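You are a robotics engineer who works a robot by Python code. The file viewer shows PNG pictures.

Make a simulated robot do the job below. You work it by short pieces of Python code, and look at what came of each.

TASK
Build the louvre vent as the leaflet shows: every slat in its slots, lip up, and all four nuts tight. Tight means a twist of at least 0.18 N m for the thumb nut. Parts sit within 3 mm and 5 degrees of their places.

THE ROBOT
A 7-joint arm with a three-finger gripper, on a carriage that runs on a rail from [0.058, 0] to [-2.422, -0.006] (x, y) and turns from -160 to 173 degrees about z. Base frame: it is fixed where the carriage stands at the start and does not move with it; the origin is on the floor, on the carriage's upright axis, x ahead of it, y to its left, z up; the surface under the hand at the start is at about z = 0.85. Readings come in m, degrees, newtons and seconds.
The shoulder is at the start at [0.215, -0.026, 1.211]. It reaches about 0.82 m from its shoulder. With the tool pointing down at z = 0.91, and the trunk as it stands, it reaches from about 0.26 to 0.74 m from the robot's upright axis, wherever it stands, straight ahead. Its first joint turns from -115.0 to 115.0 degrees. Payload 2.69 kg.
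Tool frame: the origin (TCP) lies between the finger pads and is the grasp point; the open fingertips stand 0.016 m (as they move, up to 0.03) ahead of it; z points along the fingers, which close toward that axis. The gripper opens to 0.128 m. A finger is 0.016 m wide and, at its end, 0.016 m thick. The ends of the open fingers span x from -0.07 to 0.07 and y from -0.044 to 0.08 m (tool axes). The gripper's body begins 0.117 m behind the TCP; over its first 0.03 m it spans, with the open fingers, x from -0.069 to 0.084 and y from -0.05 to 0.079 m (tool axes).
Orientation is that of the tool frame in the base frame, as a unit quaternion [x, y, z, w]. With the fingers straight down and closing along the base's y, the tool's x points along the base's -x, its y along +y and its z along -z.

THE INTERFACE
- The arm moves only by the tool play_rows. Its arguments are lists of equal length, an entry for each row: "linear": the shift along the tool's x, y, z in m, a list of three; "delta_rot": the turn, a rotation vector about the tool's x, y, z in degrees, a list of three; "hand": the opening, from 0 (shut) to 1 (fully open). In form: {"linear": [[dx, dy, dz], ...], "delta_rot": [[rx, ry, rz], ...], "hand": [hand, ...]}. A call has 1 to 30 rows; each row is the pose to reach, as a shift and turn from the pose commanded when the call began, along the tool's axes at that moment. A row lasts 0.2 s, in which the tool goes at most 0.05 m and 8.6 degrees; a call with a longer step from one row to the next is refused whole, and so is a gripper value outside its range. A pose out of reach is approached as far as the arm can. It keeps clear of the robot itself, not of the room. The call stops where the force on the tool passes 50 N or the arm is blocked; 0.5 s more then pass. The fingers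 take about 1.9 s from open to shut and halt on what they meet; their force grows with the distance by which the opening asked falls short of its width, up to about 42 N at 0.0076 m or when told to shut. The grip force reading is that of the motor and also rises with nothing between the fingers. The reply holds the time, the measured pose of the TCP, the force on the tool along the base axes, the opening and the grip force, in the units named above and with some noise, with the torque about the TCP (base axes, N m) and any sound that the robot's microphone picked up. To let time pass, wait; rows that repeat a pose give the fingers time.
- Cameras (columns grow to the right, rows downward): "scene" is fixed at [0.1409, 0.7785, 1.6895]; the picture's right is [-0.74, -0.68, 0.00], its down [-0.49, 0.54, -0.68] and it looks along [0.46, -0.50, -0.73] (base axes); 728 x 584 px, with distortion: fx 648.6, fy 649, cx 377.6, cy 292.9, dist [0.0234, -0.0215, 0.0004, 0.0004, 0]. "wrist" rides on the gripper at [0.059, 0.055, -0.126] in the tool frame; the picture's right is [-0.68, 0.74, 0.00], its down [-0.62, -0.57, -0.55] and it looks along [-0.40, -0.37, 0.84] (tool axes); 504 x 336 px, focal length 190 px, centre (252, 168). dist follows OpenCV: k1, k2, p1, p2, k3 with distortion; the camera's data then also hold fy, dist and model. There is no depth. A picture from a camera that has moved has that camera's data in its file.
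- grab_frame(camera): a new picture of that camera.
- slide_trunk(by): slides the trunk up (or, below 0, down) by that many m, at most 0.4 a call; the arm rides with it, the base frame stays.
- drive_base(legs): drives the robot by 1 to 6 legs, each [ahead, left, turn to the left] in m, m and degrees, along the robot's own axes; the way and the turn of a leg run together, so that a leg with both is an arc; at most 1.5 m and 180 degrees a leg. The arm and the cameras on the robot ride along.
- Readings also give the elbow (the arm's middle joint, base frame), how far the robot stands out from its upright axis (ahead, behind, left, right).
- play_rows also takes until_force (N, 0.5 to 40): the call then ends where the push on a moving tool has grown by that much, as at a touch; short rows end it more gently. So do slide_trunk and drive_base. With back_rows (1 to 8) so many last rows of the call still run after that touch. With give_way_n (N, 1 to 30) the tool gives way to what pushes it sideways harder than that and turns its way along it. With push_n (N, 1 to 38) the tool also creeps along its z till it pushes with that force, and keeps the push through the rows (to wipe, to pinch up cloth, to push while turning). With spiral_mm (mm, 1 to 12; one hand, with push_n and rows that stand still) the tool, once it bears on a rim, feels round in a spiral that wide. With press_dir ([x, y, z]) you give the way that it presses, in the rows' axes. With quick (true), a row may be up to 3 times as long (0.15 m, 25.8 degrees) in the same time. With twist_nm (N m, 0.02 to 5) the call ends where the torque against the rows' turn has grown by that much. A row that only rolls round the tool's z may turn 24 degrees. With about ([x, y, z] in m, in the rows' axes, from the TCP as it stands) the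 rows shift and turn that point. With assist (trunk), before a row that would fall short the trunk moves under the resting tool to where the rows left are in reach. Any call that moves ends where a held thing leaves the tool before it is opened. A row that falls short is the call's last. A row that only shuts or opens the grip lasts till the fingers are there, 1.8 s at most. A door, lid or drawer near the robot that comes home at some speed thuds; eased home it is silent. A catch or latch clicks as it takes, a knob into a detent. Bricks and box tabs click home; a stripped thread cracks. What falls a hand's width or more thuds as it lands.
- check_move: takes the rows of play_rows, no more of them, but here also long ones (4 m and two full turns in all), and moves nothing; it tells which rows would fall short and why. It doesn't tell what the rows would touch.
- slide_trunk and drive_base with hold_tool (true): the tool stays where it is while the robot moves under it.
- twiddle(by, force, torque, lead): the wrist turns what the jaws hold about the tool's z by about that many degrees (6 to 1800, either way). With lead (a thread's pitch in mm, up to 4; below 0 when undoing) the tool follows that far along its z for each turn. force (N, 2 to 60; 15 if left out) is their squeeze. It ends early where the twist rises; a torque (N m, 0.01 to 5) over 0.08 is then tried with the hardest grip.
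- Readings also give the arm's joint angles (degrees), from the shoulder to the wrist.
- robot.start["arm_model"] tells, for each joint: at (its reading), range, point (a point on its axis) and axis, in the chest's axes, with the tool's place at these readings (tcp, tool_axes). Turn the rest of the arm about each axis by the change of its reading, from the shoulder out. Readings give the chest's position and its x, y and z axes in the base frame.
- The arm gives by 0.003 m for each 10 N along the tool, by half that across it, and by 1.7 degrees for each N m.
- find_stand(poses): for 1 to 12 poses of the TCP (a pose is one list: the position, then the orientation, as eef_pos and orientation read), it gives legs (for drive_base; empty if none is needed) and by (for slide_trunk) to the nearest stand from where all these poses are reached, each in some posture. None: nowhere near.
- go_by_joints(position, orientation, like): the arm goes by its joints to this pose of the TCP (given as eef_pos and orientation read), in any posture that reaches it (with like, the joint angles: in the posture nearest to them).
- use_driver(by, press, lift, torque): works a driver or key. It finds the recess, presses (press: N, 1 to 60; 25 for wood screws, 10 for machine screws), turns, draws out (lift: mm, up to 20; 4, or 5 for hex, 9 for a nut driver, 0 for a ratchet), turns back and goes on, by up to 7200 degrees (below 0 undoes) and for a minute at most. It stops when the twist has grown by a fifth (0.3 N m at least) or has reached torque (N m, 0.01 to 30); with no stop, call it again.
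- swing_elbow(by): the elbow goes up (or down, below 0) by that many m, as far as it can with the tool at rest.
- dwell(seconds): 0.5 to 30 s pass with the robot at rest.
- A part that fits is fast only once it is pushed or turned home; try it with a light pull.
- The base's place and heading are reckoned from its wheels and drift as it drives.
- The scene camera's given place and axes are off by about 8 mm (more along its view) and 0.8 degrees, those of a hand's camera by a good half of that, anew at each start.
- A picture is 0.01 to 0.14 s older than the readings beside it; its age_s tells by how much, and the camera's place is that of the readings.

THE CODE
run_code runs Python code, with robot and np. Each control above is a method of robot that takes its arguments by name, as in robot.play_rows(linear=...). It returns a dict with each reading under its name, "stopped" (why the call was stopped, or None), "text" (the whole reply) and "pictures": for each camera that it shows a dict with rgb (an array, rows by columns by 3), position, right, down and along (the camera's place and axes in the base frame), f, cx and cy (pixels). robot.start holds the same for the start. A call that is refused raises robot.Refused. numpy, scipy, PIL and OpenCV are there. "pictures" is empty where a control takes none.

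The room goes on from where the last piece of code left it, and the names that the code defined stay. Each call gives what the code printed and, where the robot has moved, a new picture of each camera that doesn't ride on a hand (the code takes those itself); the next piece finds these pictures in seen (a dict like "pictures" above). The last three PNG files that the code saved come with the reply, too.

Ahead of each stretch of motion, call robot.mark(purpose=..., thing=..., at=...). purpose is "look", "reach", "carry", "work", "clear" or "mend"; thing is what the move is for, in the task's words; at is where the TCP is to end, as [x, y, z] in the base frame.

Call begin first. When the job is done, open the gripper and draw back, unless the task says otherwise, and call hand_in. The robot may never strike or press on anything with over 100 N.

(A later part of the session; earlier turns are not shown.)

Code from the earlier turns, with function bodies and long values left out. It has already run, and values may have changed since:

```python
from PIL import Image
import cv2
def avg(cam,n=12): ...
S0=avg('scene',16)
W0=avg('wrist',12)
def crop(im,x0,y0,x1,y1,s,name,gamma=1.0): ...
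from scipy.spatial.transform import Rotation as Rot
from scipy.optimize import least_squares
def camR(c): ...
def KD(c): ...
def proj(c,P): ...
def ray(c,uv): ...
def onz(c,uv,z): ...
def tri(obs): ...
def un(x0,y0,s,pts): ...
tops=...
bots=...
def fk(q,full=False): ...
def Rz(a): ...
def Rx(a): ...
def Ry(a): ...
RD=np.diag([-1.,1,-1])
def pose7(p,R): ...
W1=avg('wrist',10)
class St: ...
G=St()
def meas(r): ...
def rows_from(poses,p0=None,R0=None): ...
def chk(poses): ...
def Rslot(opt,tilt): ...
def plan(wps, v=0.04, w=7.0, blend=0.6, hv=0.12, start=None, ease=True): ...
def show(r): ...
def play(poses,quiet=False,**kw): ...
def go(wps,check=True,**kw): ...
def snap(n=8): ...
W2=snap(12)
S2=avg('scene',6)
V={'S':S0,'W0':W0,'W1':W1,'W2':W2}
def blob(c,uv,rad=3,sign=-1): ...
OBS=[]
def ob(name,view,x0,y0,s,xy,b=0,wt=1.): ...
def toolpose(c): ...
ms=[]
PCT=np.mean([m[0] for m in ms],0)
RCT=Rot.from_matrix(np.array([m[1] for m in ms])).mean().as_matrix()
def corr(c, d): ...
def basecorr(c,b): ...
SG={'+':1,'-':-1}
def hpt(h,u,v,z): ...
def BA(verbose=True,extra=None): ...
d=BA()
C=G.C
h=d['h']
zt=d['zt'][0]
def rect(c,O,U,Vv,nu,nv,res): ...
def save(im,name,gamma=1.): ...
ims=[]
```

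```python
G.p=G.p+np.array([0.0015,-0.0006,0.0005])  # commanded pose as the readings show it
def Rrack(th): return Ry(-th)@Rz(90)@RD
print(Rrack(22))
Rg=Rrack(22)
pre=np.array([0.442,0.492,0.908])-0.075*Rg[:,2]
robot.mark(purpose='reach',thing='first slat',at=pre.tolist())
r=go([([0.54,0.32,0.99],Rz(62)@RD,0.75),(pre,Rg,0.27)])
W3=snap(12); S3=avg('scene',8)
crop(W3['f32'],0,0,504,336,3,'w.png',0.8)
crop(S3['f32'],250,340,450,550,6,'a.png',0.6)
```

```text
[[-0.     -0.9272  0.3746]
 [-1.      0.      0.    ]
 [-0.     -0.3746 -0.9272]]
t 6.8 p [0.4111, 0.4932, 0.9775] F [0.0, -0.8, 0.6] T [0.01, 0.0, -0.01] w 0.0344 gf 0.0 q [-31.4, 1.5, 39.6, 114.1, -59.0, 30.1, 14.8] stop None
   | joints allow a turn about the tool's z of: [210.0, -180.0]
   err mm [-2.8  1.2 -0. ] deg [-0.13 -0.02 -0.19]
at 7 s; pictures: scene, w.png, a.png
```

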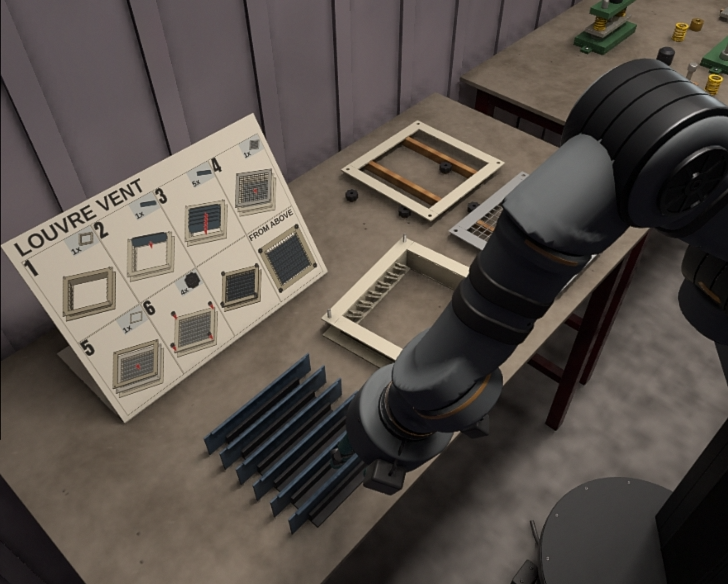

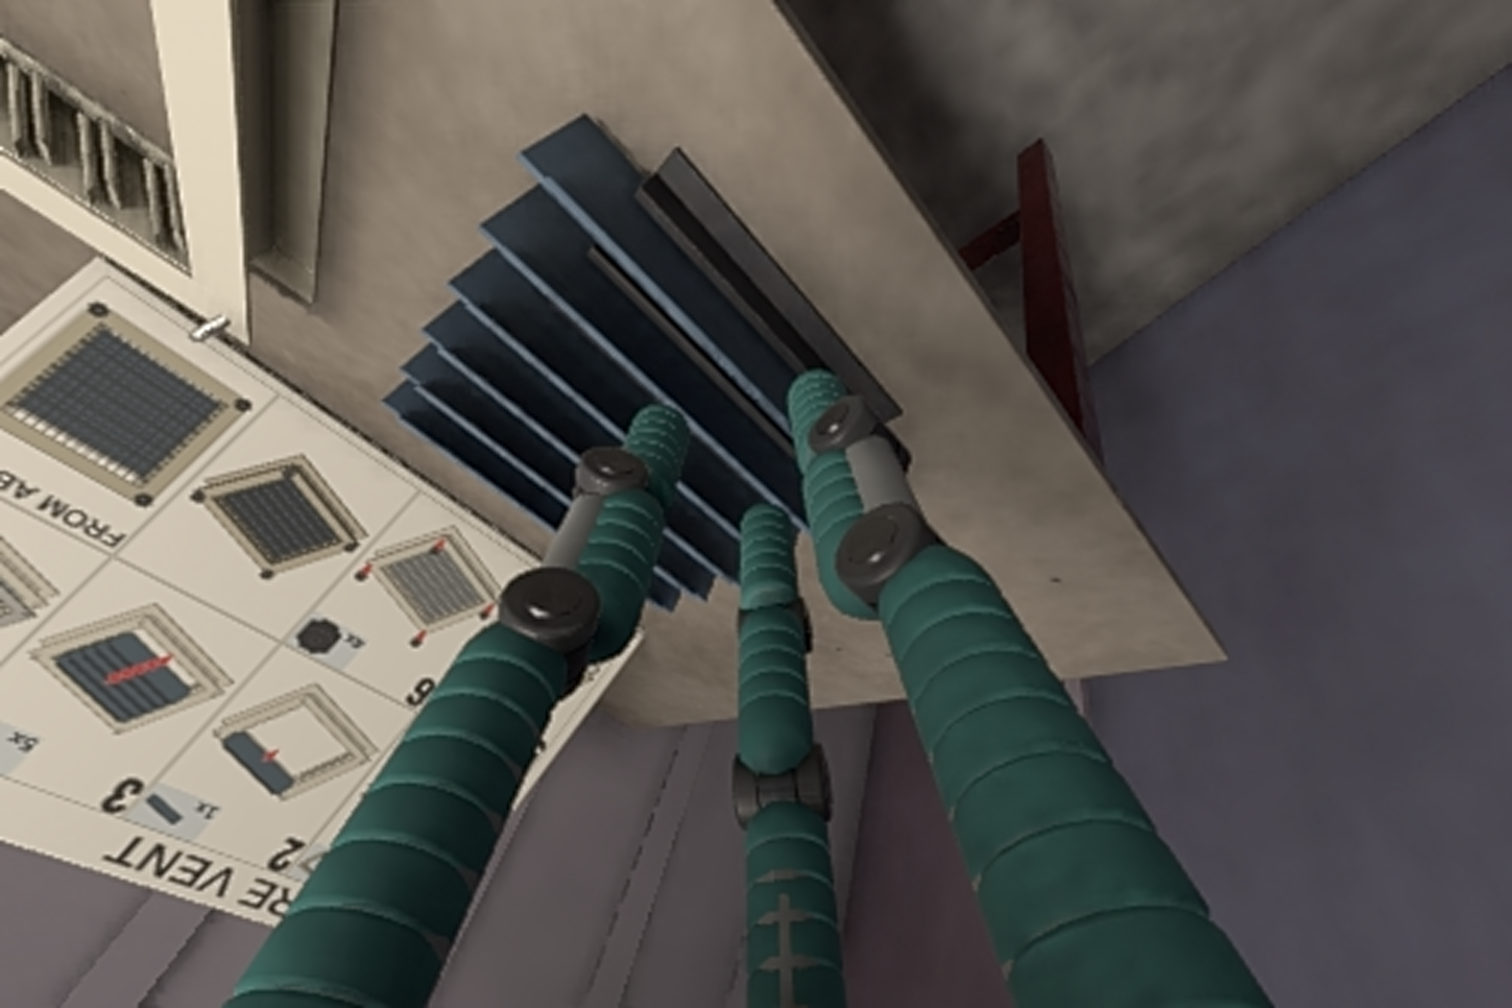

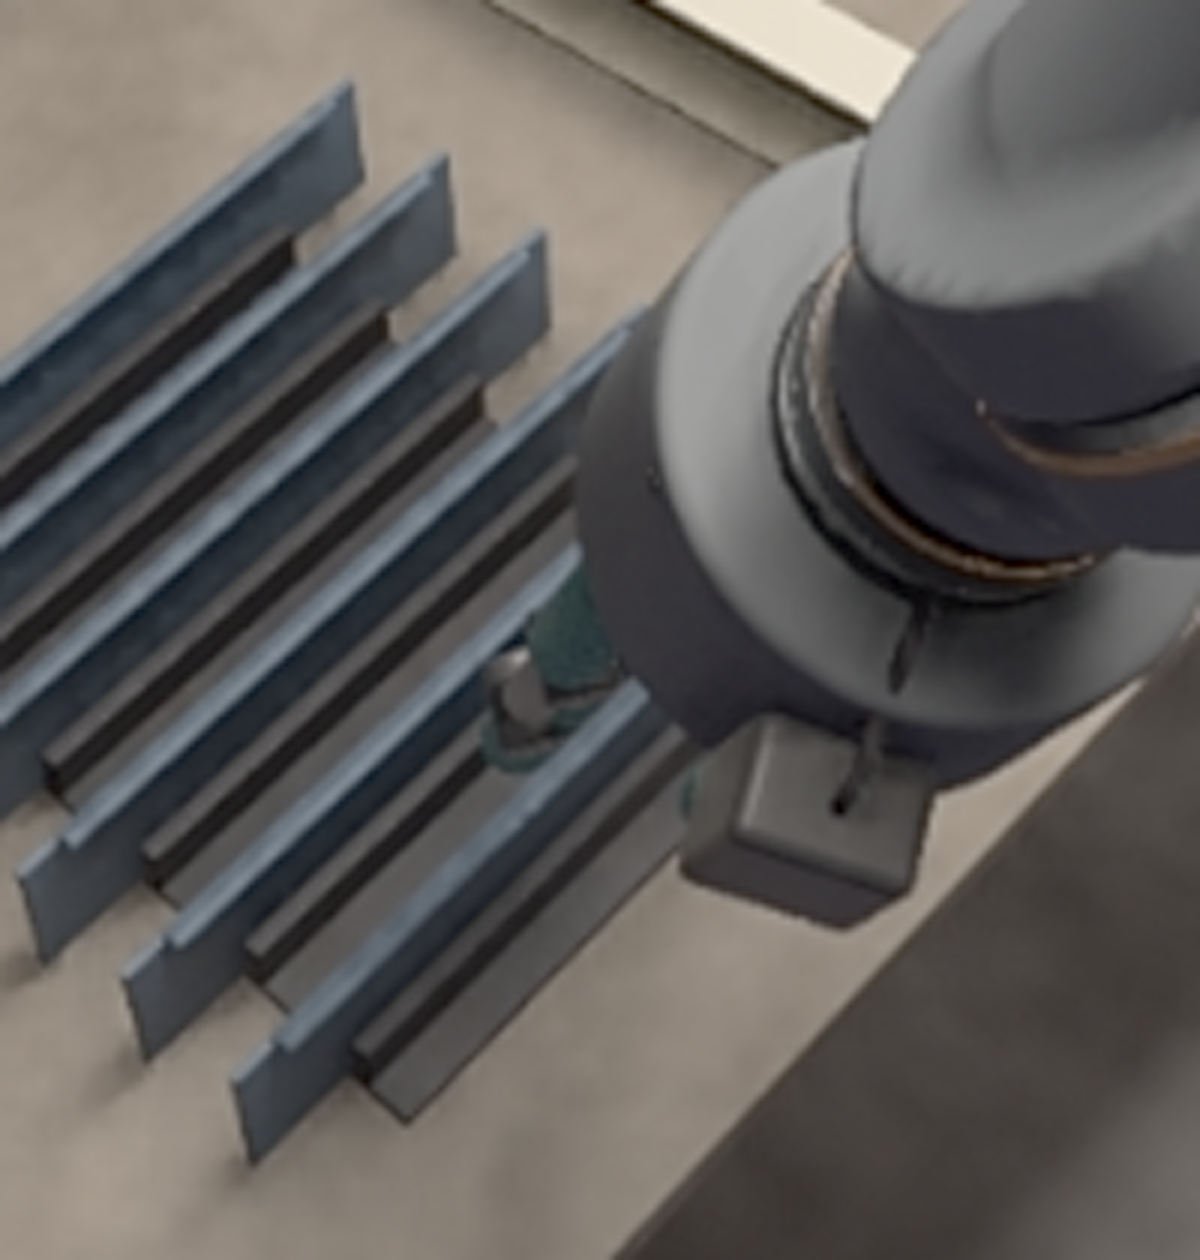

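```python
G.p=G.p-np.array([0.0015,-0.0006,0.0005])
crop(W3['f32'],115,25,245,155,10,'a.png',0.6)
crop(W3['f32'],0,0,120,130,9,'b.png',0.9)
crop(W3['f32'],180,100,320,220,10,'c.png',0.6)
```

```text
at 7 s; pictures: a.png, b.png, c.png
```

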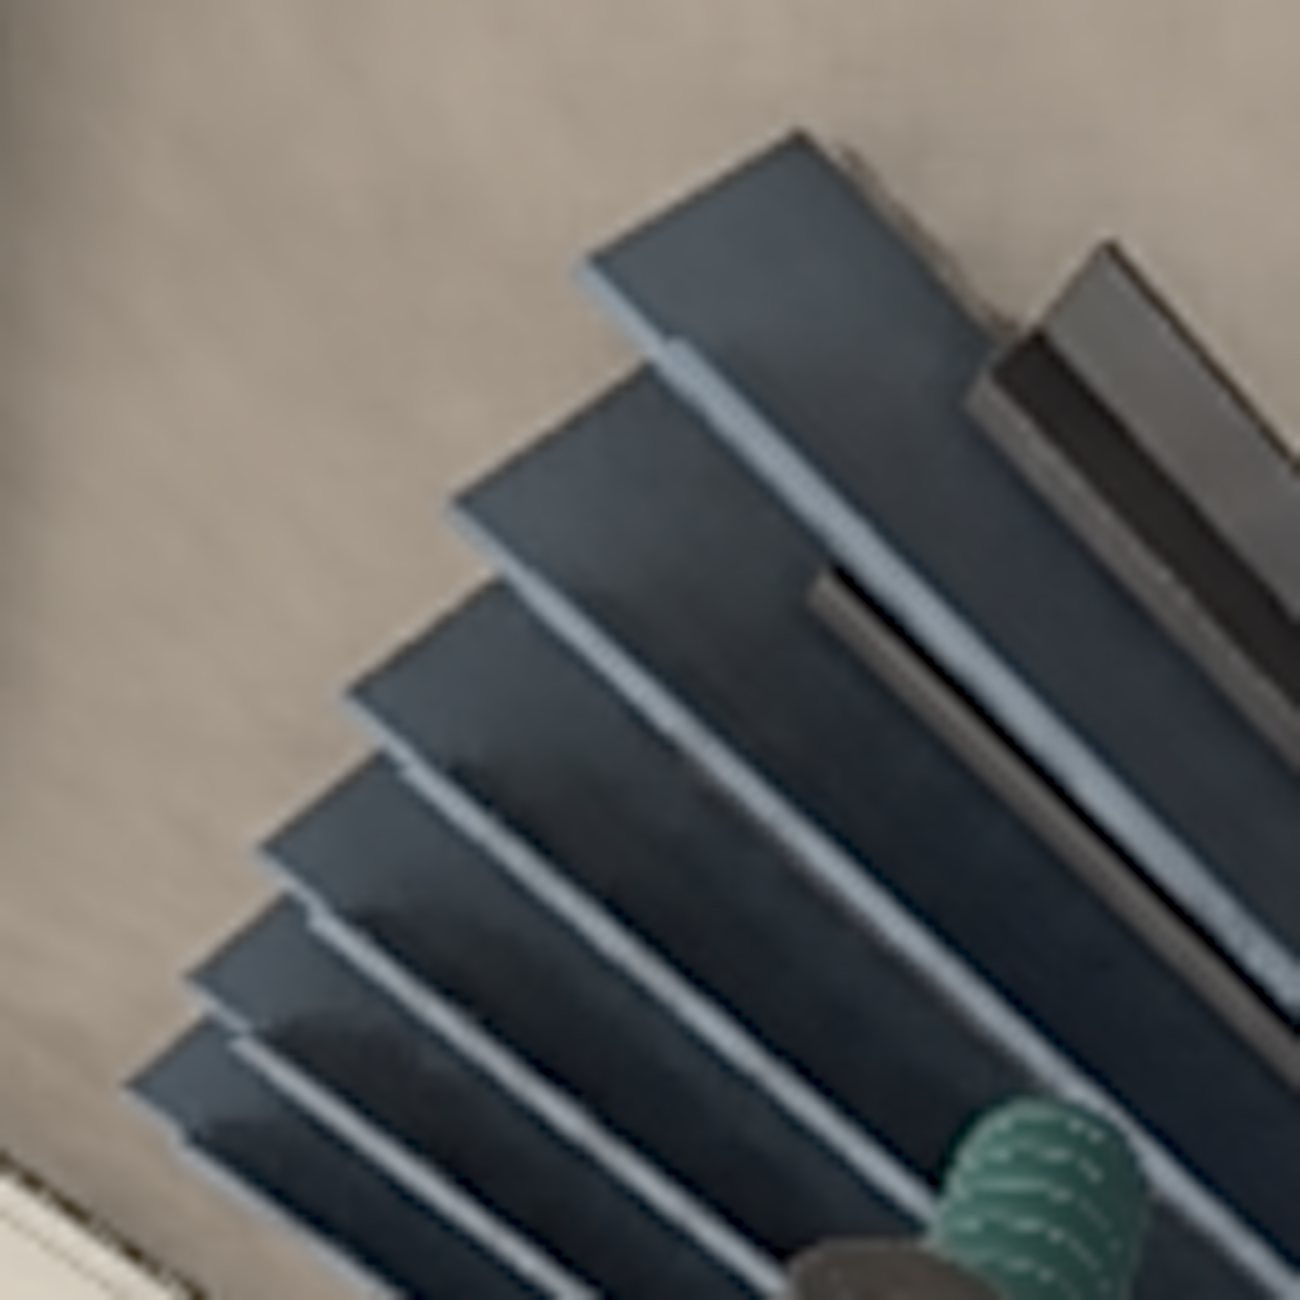

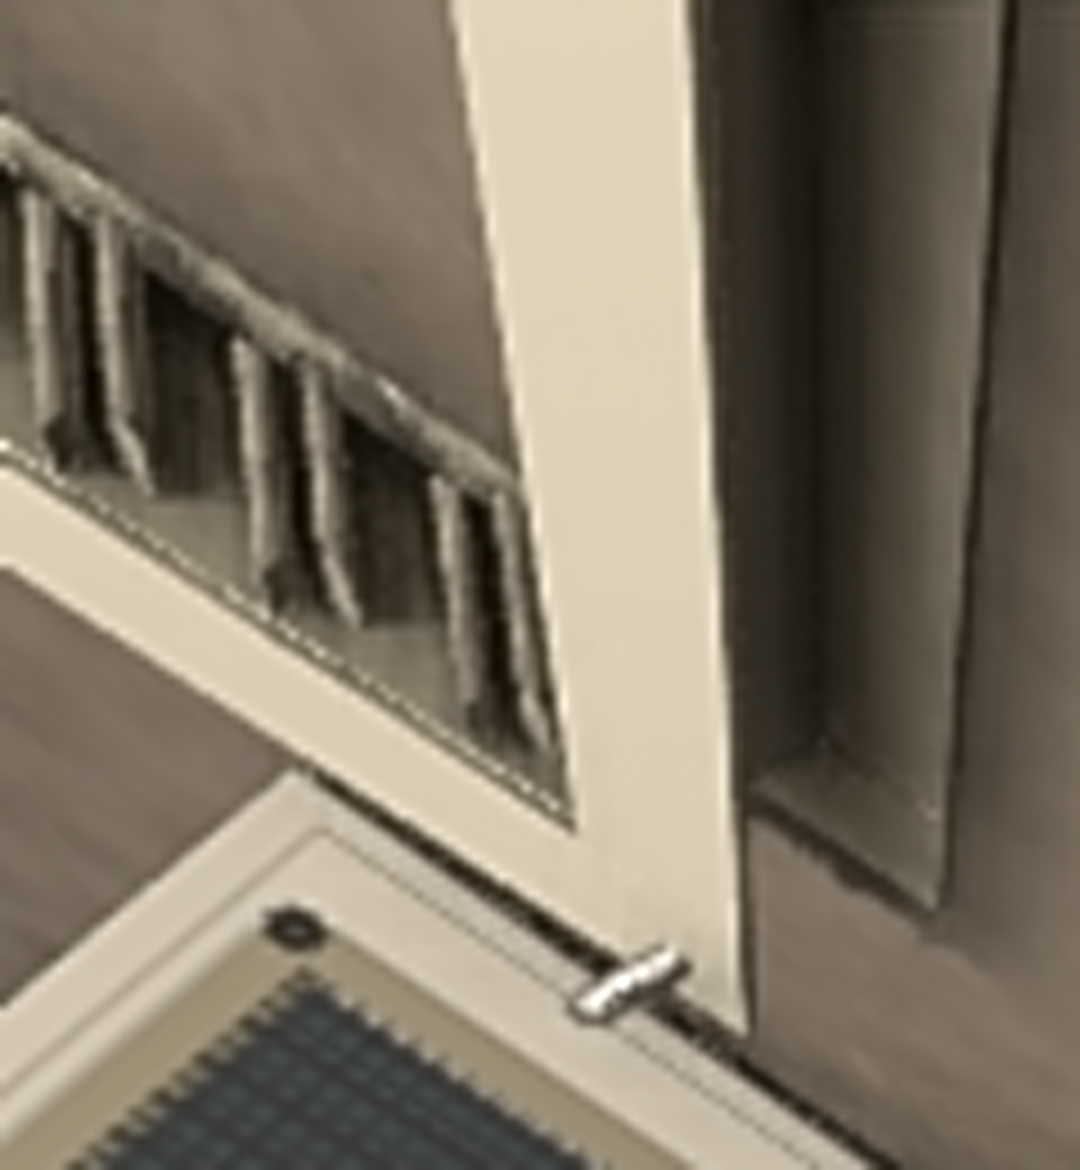

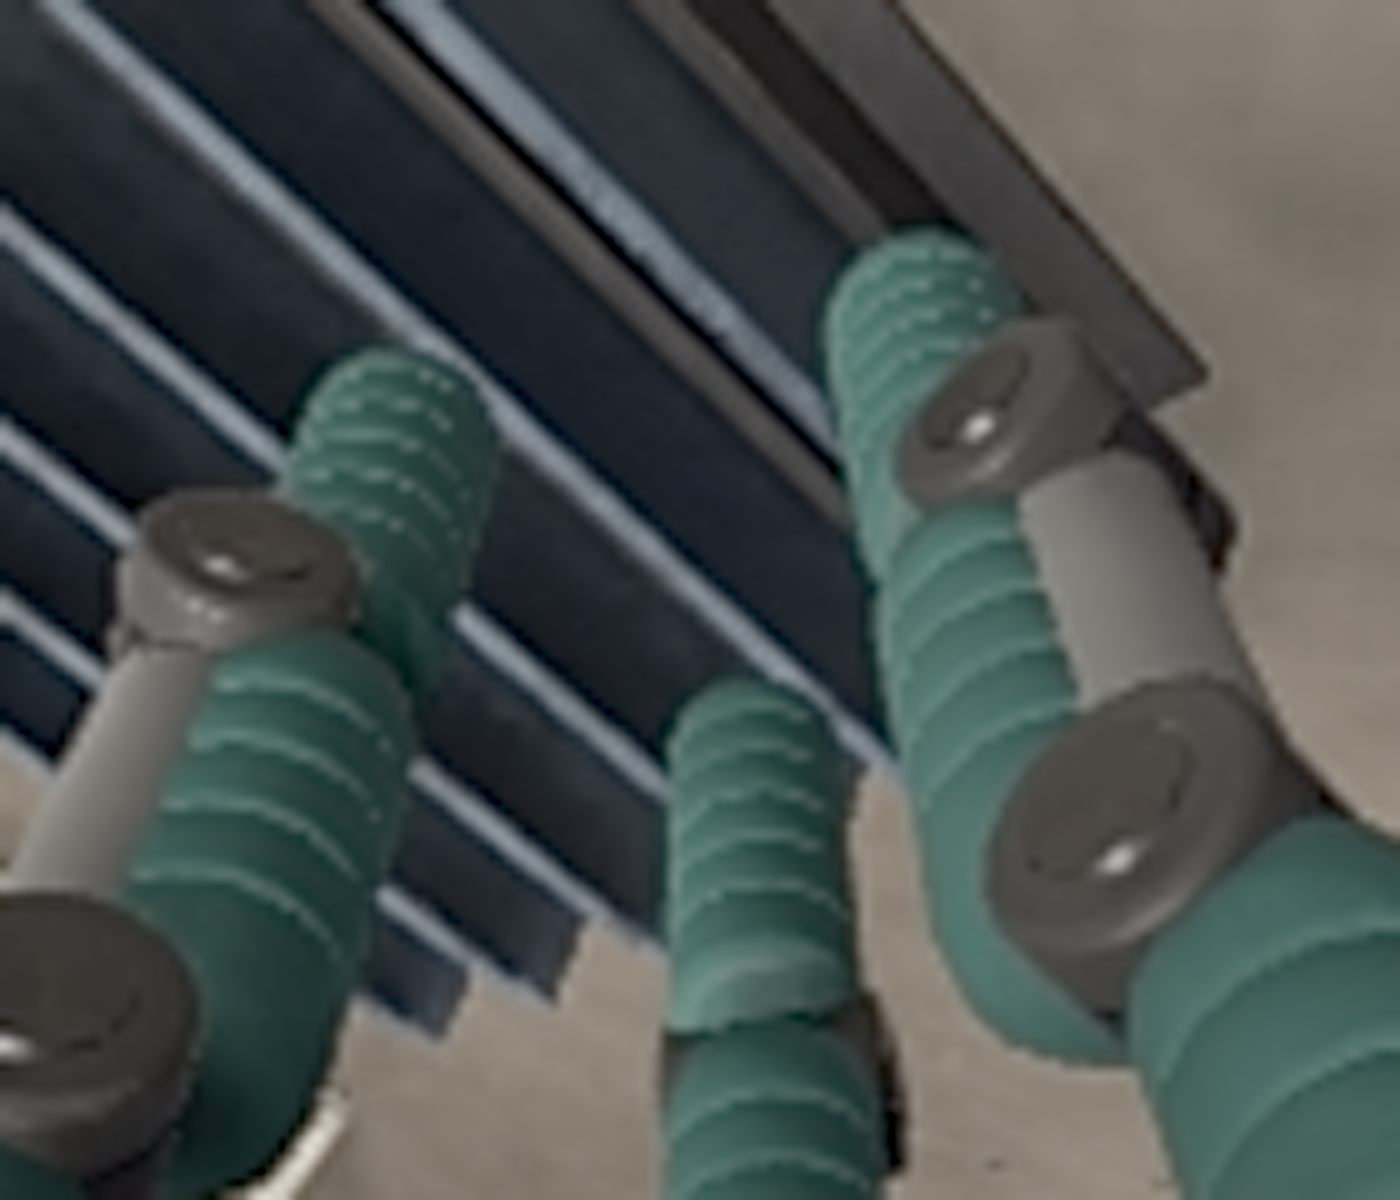

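```python
crop(W1['f32'],335,0,504,110,9,'a.png',0.6)
crop(W2['f32'],405,0,504,85,14,'b.png',0.6)
crop(W2['f32'],360,140,430,185,14,'c.png',0.6)
```

```text
at 7 s; pictures: a.png, b.png, c.png
```

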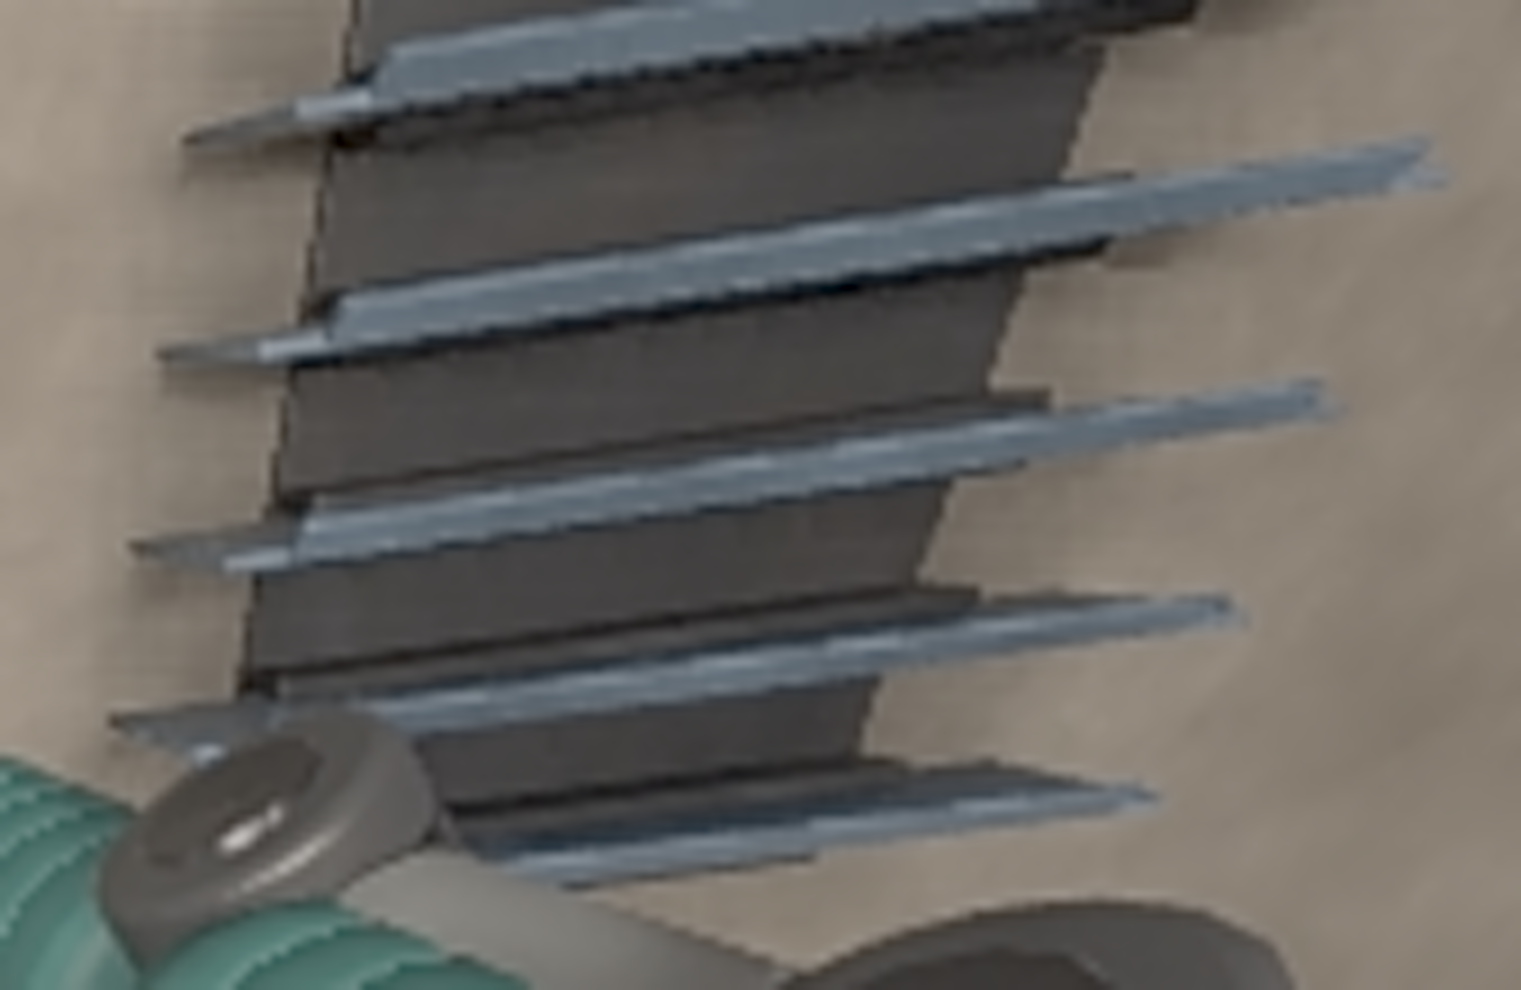

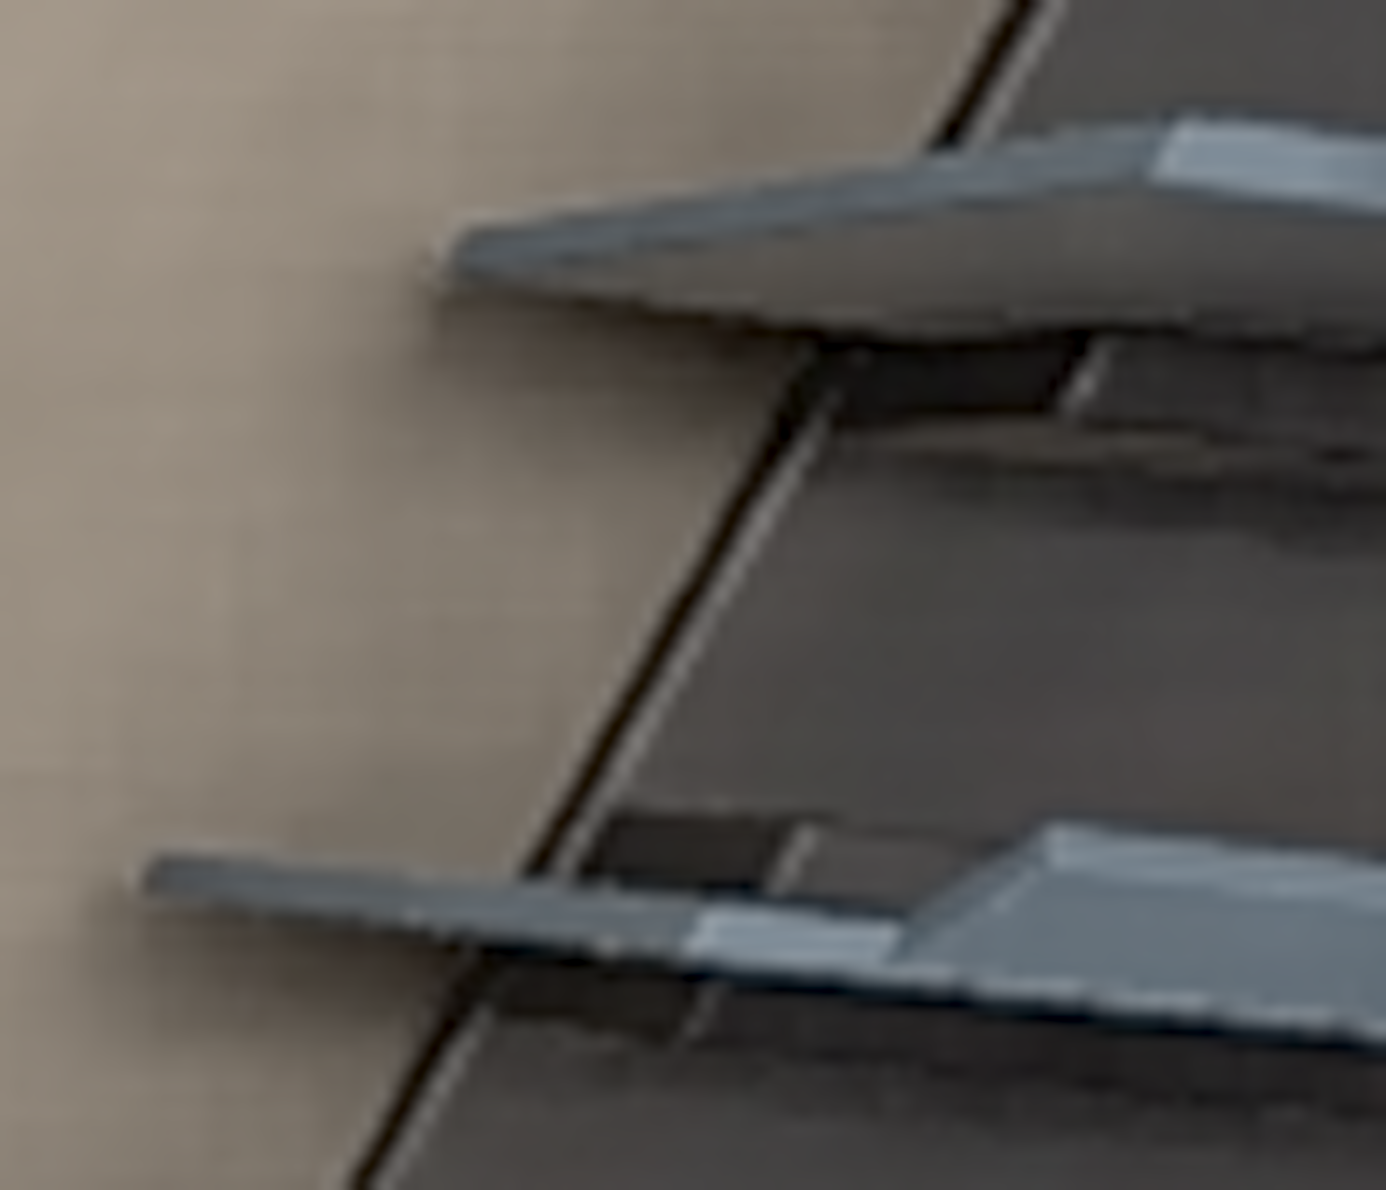

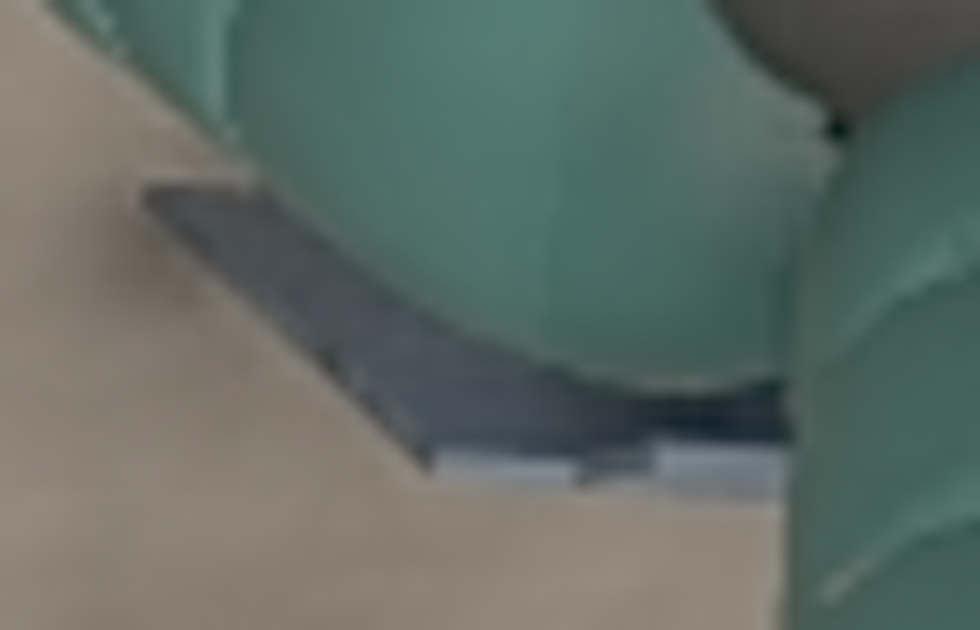

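```python
V['W3']=W3
ob('i++','W3',0,0,9,(577,833));ob('o++','W3',0,0,9,(749,1037))
# slat points: s<k><kind><end><side>; kind T top,B bottom,L lip tip lower edge,U lip tip upper edge; side -,0,+
def so(view,x0,y0,s,dct,wt=1.):
    for n,xy in dct.items(): ob('s'+n,view,x0,y0,s,xy,wt=wt)
so('W2',405,0,14,{'2B-0':(450,255),'2T--':(1178,120),'2T-+':(1155,182),'3B-0':(145,875),'3T--':(703,910),'3T-+':(682,955),'3L-0':(1047,825),'3U-0':(1047,865)})
so('W2',360,140,14,{'6B--':(140,188),'6T--':(435,450),'6T-+':(430,478),'6L-0':(655,443),'6U-0':(655,475)})
so('W3',115,25,10,{'1T--':(590,260),'1T-+':(577,272),'2T--':(455,500),'3T--':(349,690),'4T--':(260,848),'5T--':(188,976),'6T--':(124,1083),'1B--':(800,130),'1L-0':(682,338),'3L-0':(410,762),'3U-0':(400,772),'4L-0':(318,915),'4U-0':(308,922),'5L-0':(243,1038),'5U-0':(233,1047),'6U-0':(180,1147)})
so('W3',180,100,10,{'6T+-':(443,1040),'5T+-':(556,1005)},.6)
so('W1',335,0,9,{'2T-0':(298,110),'3T-0':(260,351),'4T-0':(225,565),'5T-0':(195,752),'2B-0':(187,142),'3B-0':(160,355),'4B-0':(132,548),'5B-0':(110,722),'3T+0':(1447,175),'4T+0':(1340,408),'5T+0':(1247,614),'6T+0':(1160,795),'3L-0':(343,297),'2L-0':(393,47),'4L-0':(308,515),'3L+0':(1425,140),'4L+0':(1322,380)},.8)
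tp=[[84,596],[180,686],[276,780],[378,878],[482,978],[591,1083],[710,82],[805,153],[902,229],[1003,307],[1108,388],[1217,470]]
bt=[[117,689],[210,776],[304,868],[403,963],[505,1060],[611,1164],[723,180],[817,251],[911,326],[1009,402],[1110,484],[1215,568]]
for i in range(12):
    k=6-i%6;e='+' if i<6 else '-'
    so('S',190,340,6,{f'{k}T{e}0':tp[i],f'{k}B{e}-':bt[i]},.7)
SG['0']=0
X0=dict(rk=np.array([.4435,.492,0,.034,.098,.8645,.9045,.001]),lip=np.array([.088,.006,.0045,.0045,.006]),rdx=np.zeros(6),rdy=np.zeros(6),rtl=np.zeros(6))
def slatpt(d,n):
    k=int(n[1])-1;rk=d['rk'];lp=d['lip'];e=SG[n[3]];s=SG[n[4]]
    if n[2]=='T': u,v,z=s*rk[7],e*rk[4],rk[6]
    elif n[2]=='B': u,v,z=s*rk[7],e*rk[4],rk[5]
    elif n[2]=='L': u,v,z=-lp[1],e*lp[0],rk[6]+lp[2]
    else: u,v,z=-lp[3],e*lp[0],rk[6]+lp[4]
    return hpt(rk,u+k*rk[3]+d['rdx'][k]+d['rtl'][k]*(z-.885),v+d['rdy'][k],z)
def BA(verbose=True,extra=None,init=None):
    wv=[k for k in V if not k.startswith('S')]
    free=sorted({n for n,*_ in OBS if n[0] in 'tf'})
    x0=dict(he=np.zeros(6),sc=np.zeros(6),b0=np.zeros(3),h=np.array([.545,.2,7.3,.9,.125,.12,.1,.095]),zt=np.array([.86]),
            m=np.array([.525,-.112,0,.88]),c=np.array([.802,-.112,0,.88]),ho=np.array([.108,.114]),**X0)
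    for k in wv: x0['v'+k]=np.zeros(6)
    for n in free:
        o=[(V[v],uv) for nn,v,uv,_ in OBS if nn==n]
        x0[n]=tri(o)[0] if len(o)>1 else onz(o[0][0],o[0][1],.86)[0]
    if hasattr(G,'d'): x0.update({k:G.d[k].copy() for k in G.d if k in x0})
    keys=list(x0); idx=np.cumsum([0]+[len(x0[k]) for k in keys])
    def unp(x): return {k:x[idx[i]:idx[i+1]] for i,k in enumerate(keys)}
    def cams(d):
        C={}
        for k in V:
            if k.startswith('S'): C[k]=corr(V[k],d['sc'])
            else:
                C[k]=corr(V[k],d['he']+d['v'+k])
                if k=='W0': C[k]=basecorr(C[k],d['b0'])
        return C
    def point(d,n):
        h=d['h']
        if n[0]=='s': return slatpt(d,n)
        if n[0]=='t': return np.r_[d[n][:2],d['zt']]
        if n[0]=='f': return d[n]
        if n[0]=='o': return hpt(h,SG[n[1]]*h[4],SG[n[2]]*h[5],h[3])
        if n[0]=='i': return hpt(h,SG[n[1]]*h[6],SG[n[2]]*h[7],h[3])
        m=d[n[0]]; return hpt(m,SG[n[1]]*d['ho'][0],SG[n[2]]*d['ho'][1],m[3])
    names=sorted({o[0] for o in OBS}); byv={k:[i for i,o in enumerate(OBS) if o[1]==k] for k in V}
    UV=np.array([o[2] for o in OBS]);WT=np.array([o[3] for o in OBS])[:,None]
    def res(x,ret=False):
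        d=unp(x);C=cams(d);P={n:point(d,n) for n in names}; e=np.zeros_like(UV)
        for k,ii in byv.items():
            if ii: e[ii]=proj(C[k],[P[OBS[i][0]] for i in ii])-UV[ii]
        e*=WT
        if ret: return e
        R=[e.ravel()/0.3,d['he'][:3]/.003,d['he'][3:]/np.radians(.4),d['sc'][:3]/.008,d['sc'][3:]/np.radians(.7),d['b0']/[.003,.003,.01],d['rdx']/.0003,d['rdy']/.0005,d['rtl']/.01]
        for k in wv: R+=[d['v'+k][:3]/.0004,d['v'+k][3:]/np.radians(.08)]
        for n in free:
            if n[0]=='t': R.append([(d[n][2]-.85)])
        if extra: R.append(extra(d,C))
        return np.concatenate(R)
    s=least_squares(res,np.concatenate([x0[k] for k in keys]),loss='soft_l1',f_scale=2.,x_scale='jac',max_nfev=25)
    d=unp(s.x); e=res(s.x,True); sd=unp(np.sqrt(np.diag(np.linalg.pinv(s.jac.T@s.jac))))
    if verbose:
        for k in ['he','sc','b0','h','zt','m','c','ho']+list(X0): print(k,d[k],'+-',sd[k])
        for k in wv: print(k,(d['v'+k][:3]*1000).round(1),np.degrees(d['v'+k][3:]).round(2))
        print('rms',np.sqrt((e**2).mean()),[(OBS[i][0],OBS[i][1],e[i].round(1)) for i in range(len(e)) if np.abs(e[i]).max()>0.7])
    G.d=d;G.sd=sd;G.C=cams(d); return d
import time;t=time.time();d=BA();print(time.time()-t)
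```

```text
he [-0.      0.0009  0.0045  0.0011  0.0012  0.0014] +- [0.0017 0.0016 0.0028 0.0017 0.0025 0.0035]
sc [ 0.0097 -0.0048  0.0026 -0.0104  0.0084  0.0021] +- [0.003  0.0028 0.0032 0.0014 0.003  0.0032]
b0 [0.0019 0.0003 0.001 ] +- [0.0013 0.0017 0.0021]
h [0.5453 0.1954 7.0857 0.9014 0.123  0.1187 0.0991 0.0946] +- [0.0014 0.0017 0.2386 0.003  0.0004 0.0004 0.0003 0.0003]
zt [0.8559] +- [0.003]
m [ 0.5272 -0.1195  0.1541  0.8787] +- [0.0018 0.0018 0.2481 0.0031]
c [ 0.8066 -0.1184  0.1808  0.8794] +- [0.0023 0.0026 0.2594 0.0031]
ho [0.1086 0.1143] +- [0.0003 0.0003]
rk [0.4456 0.4895 0.1444 0.0339 0.0985 0.8616 0.904  0.001 ] +- [0.0017 0.0018 0.2442 0.0001 0.0003 0.003  0.0029 0.0001]
lip [0.0878 0.0061 0.0054 0.0045 0.0066] +- [0.0003 0.0002 0.0002 0.0002 0.0002]
rdx [-0.0001  0.      0.0001  0.0001 -0.0001  0.    ] +- [0.0002 0.0002 0.0002 0.0002 0.0002 0.0002]
rdy [ 0.0001  0.0001 -0.0002  0.      0.     -0.0001] +- [0.0003 0.0002 0.0002 0.0002 0.0003 0.0003]
rtl [-0.0108 -0.0086 -0.0077 -0.006  -0.0079 -0.0099] +- [0.007  0.0047 0.0047 0.0073 0.008  0.0071]
W0 [ 0.   0.1 -0.1] [-0.01  0.01  0.01]
W1 [0.2 0.2 0.3] [-0.05  0.    0.09]
W2 [-0.1 -0.8 -0. ] [ 0.17 -0.05 -0.02]
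W3 [-0.   0.2 -0. ] [-0.07  0.03 -0.07]
rms 0.24778817854984003 [('o+-', 'S', array([-0.9,  0.3])), ('o--', 'S', array([ 0.1, -0.7])), ('m+-', 'S', array([-0.5,  0.9])), ('s6U-0', 'W3', array([-1.1,  0.4]))]
8.064854145050049
at 7 s; pictures: none, as the robot has not moved
```

```python
def teal(c):
    f=c['f32']; return (f[...,1]-f[...,0])/(f[...,1]+f[...,0]+10)
def camtool(he):
    Rc=RCT@Rot.from_rotvec(he[3:]).as_matrix()
    return dict(position=PCT+RCT@he[:3],right=Rc[:,0],down=Rc[:,1],along=Rc[:,2],f=W0['f'],cx=252.,cy=168.)
FA=np.radians([90,210,330])
def fing_overlay(c,w,ztip,he,box,s,name):
    ct=camtool(he); x0,y0,x1,y1=box
    im=cv2.resize(c['f32'][y0:y1,x0:x1],None,fx=s,fy=s,interpolation=cv2.INTER_CUBIC); im=(np.clip(im/255,0,1)**.7*255).astype(np.uint8)
    a=np.linspace(0,2*np.pi,40)
    for f in FA:
        for z in (ztip,ztip-.003,ztip-.02):
            rr=.008 if z<ztip else .005
            P=np.c_[(w/2+.008)*np.cos(f)+rr*np.cos(a),(w/2+.008)*np.sin(f)+rr*np.sin(a),0*a+z]
            uv=(proj(ct,P)-[x0,y0]+.5)*s-.5
            cv2.polylines(im,[(uv*8).astype(np.int32)],True,(255,60,60),1,cv2.LINE_AA,3)
    Image.fromarray(im).save(name)
fing_overlay(W2,.128,.016,d['he'],(110,70,380,270),5,'a.png')
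fing_overlay(W3,.0344,.03,d['he'],(180,100,320,220),9,'b.png')
crop(S2['f32'],325,215,445,335,10,'c.png',0.7)
```

```text
at 7 s; pictures: a.png, b.png, c.png
```

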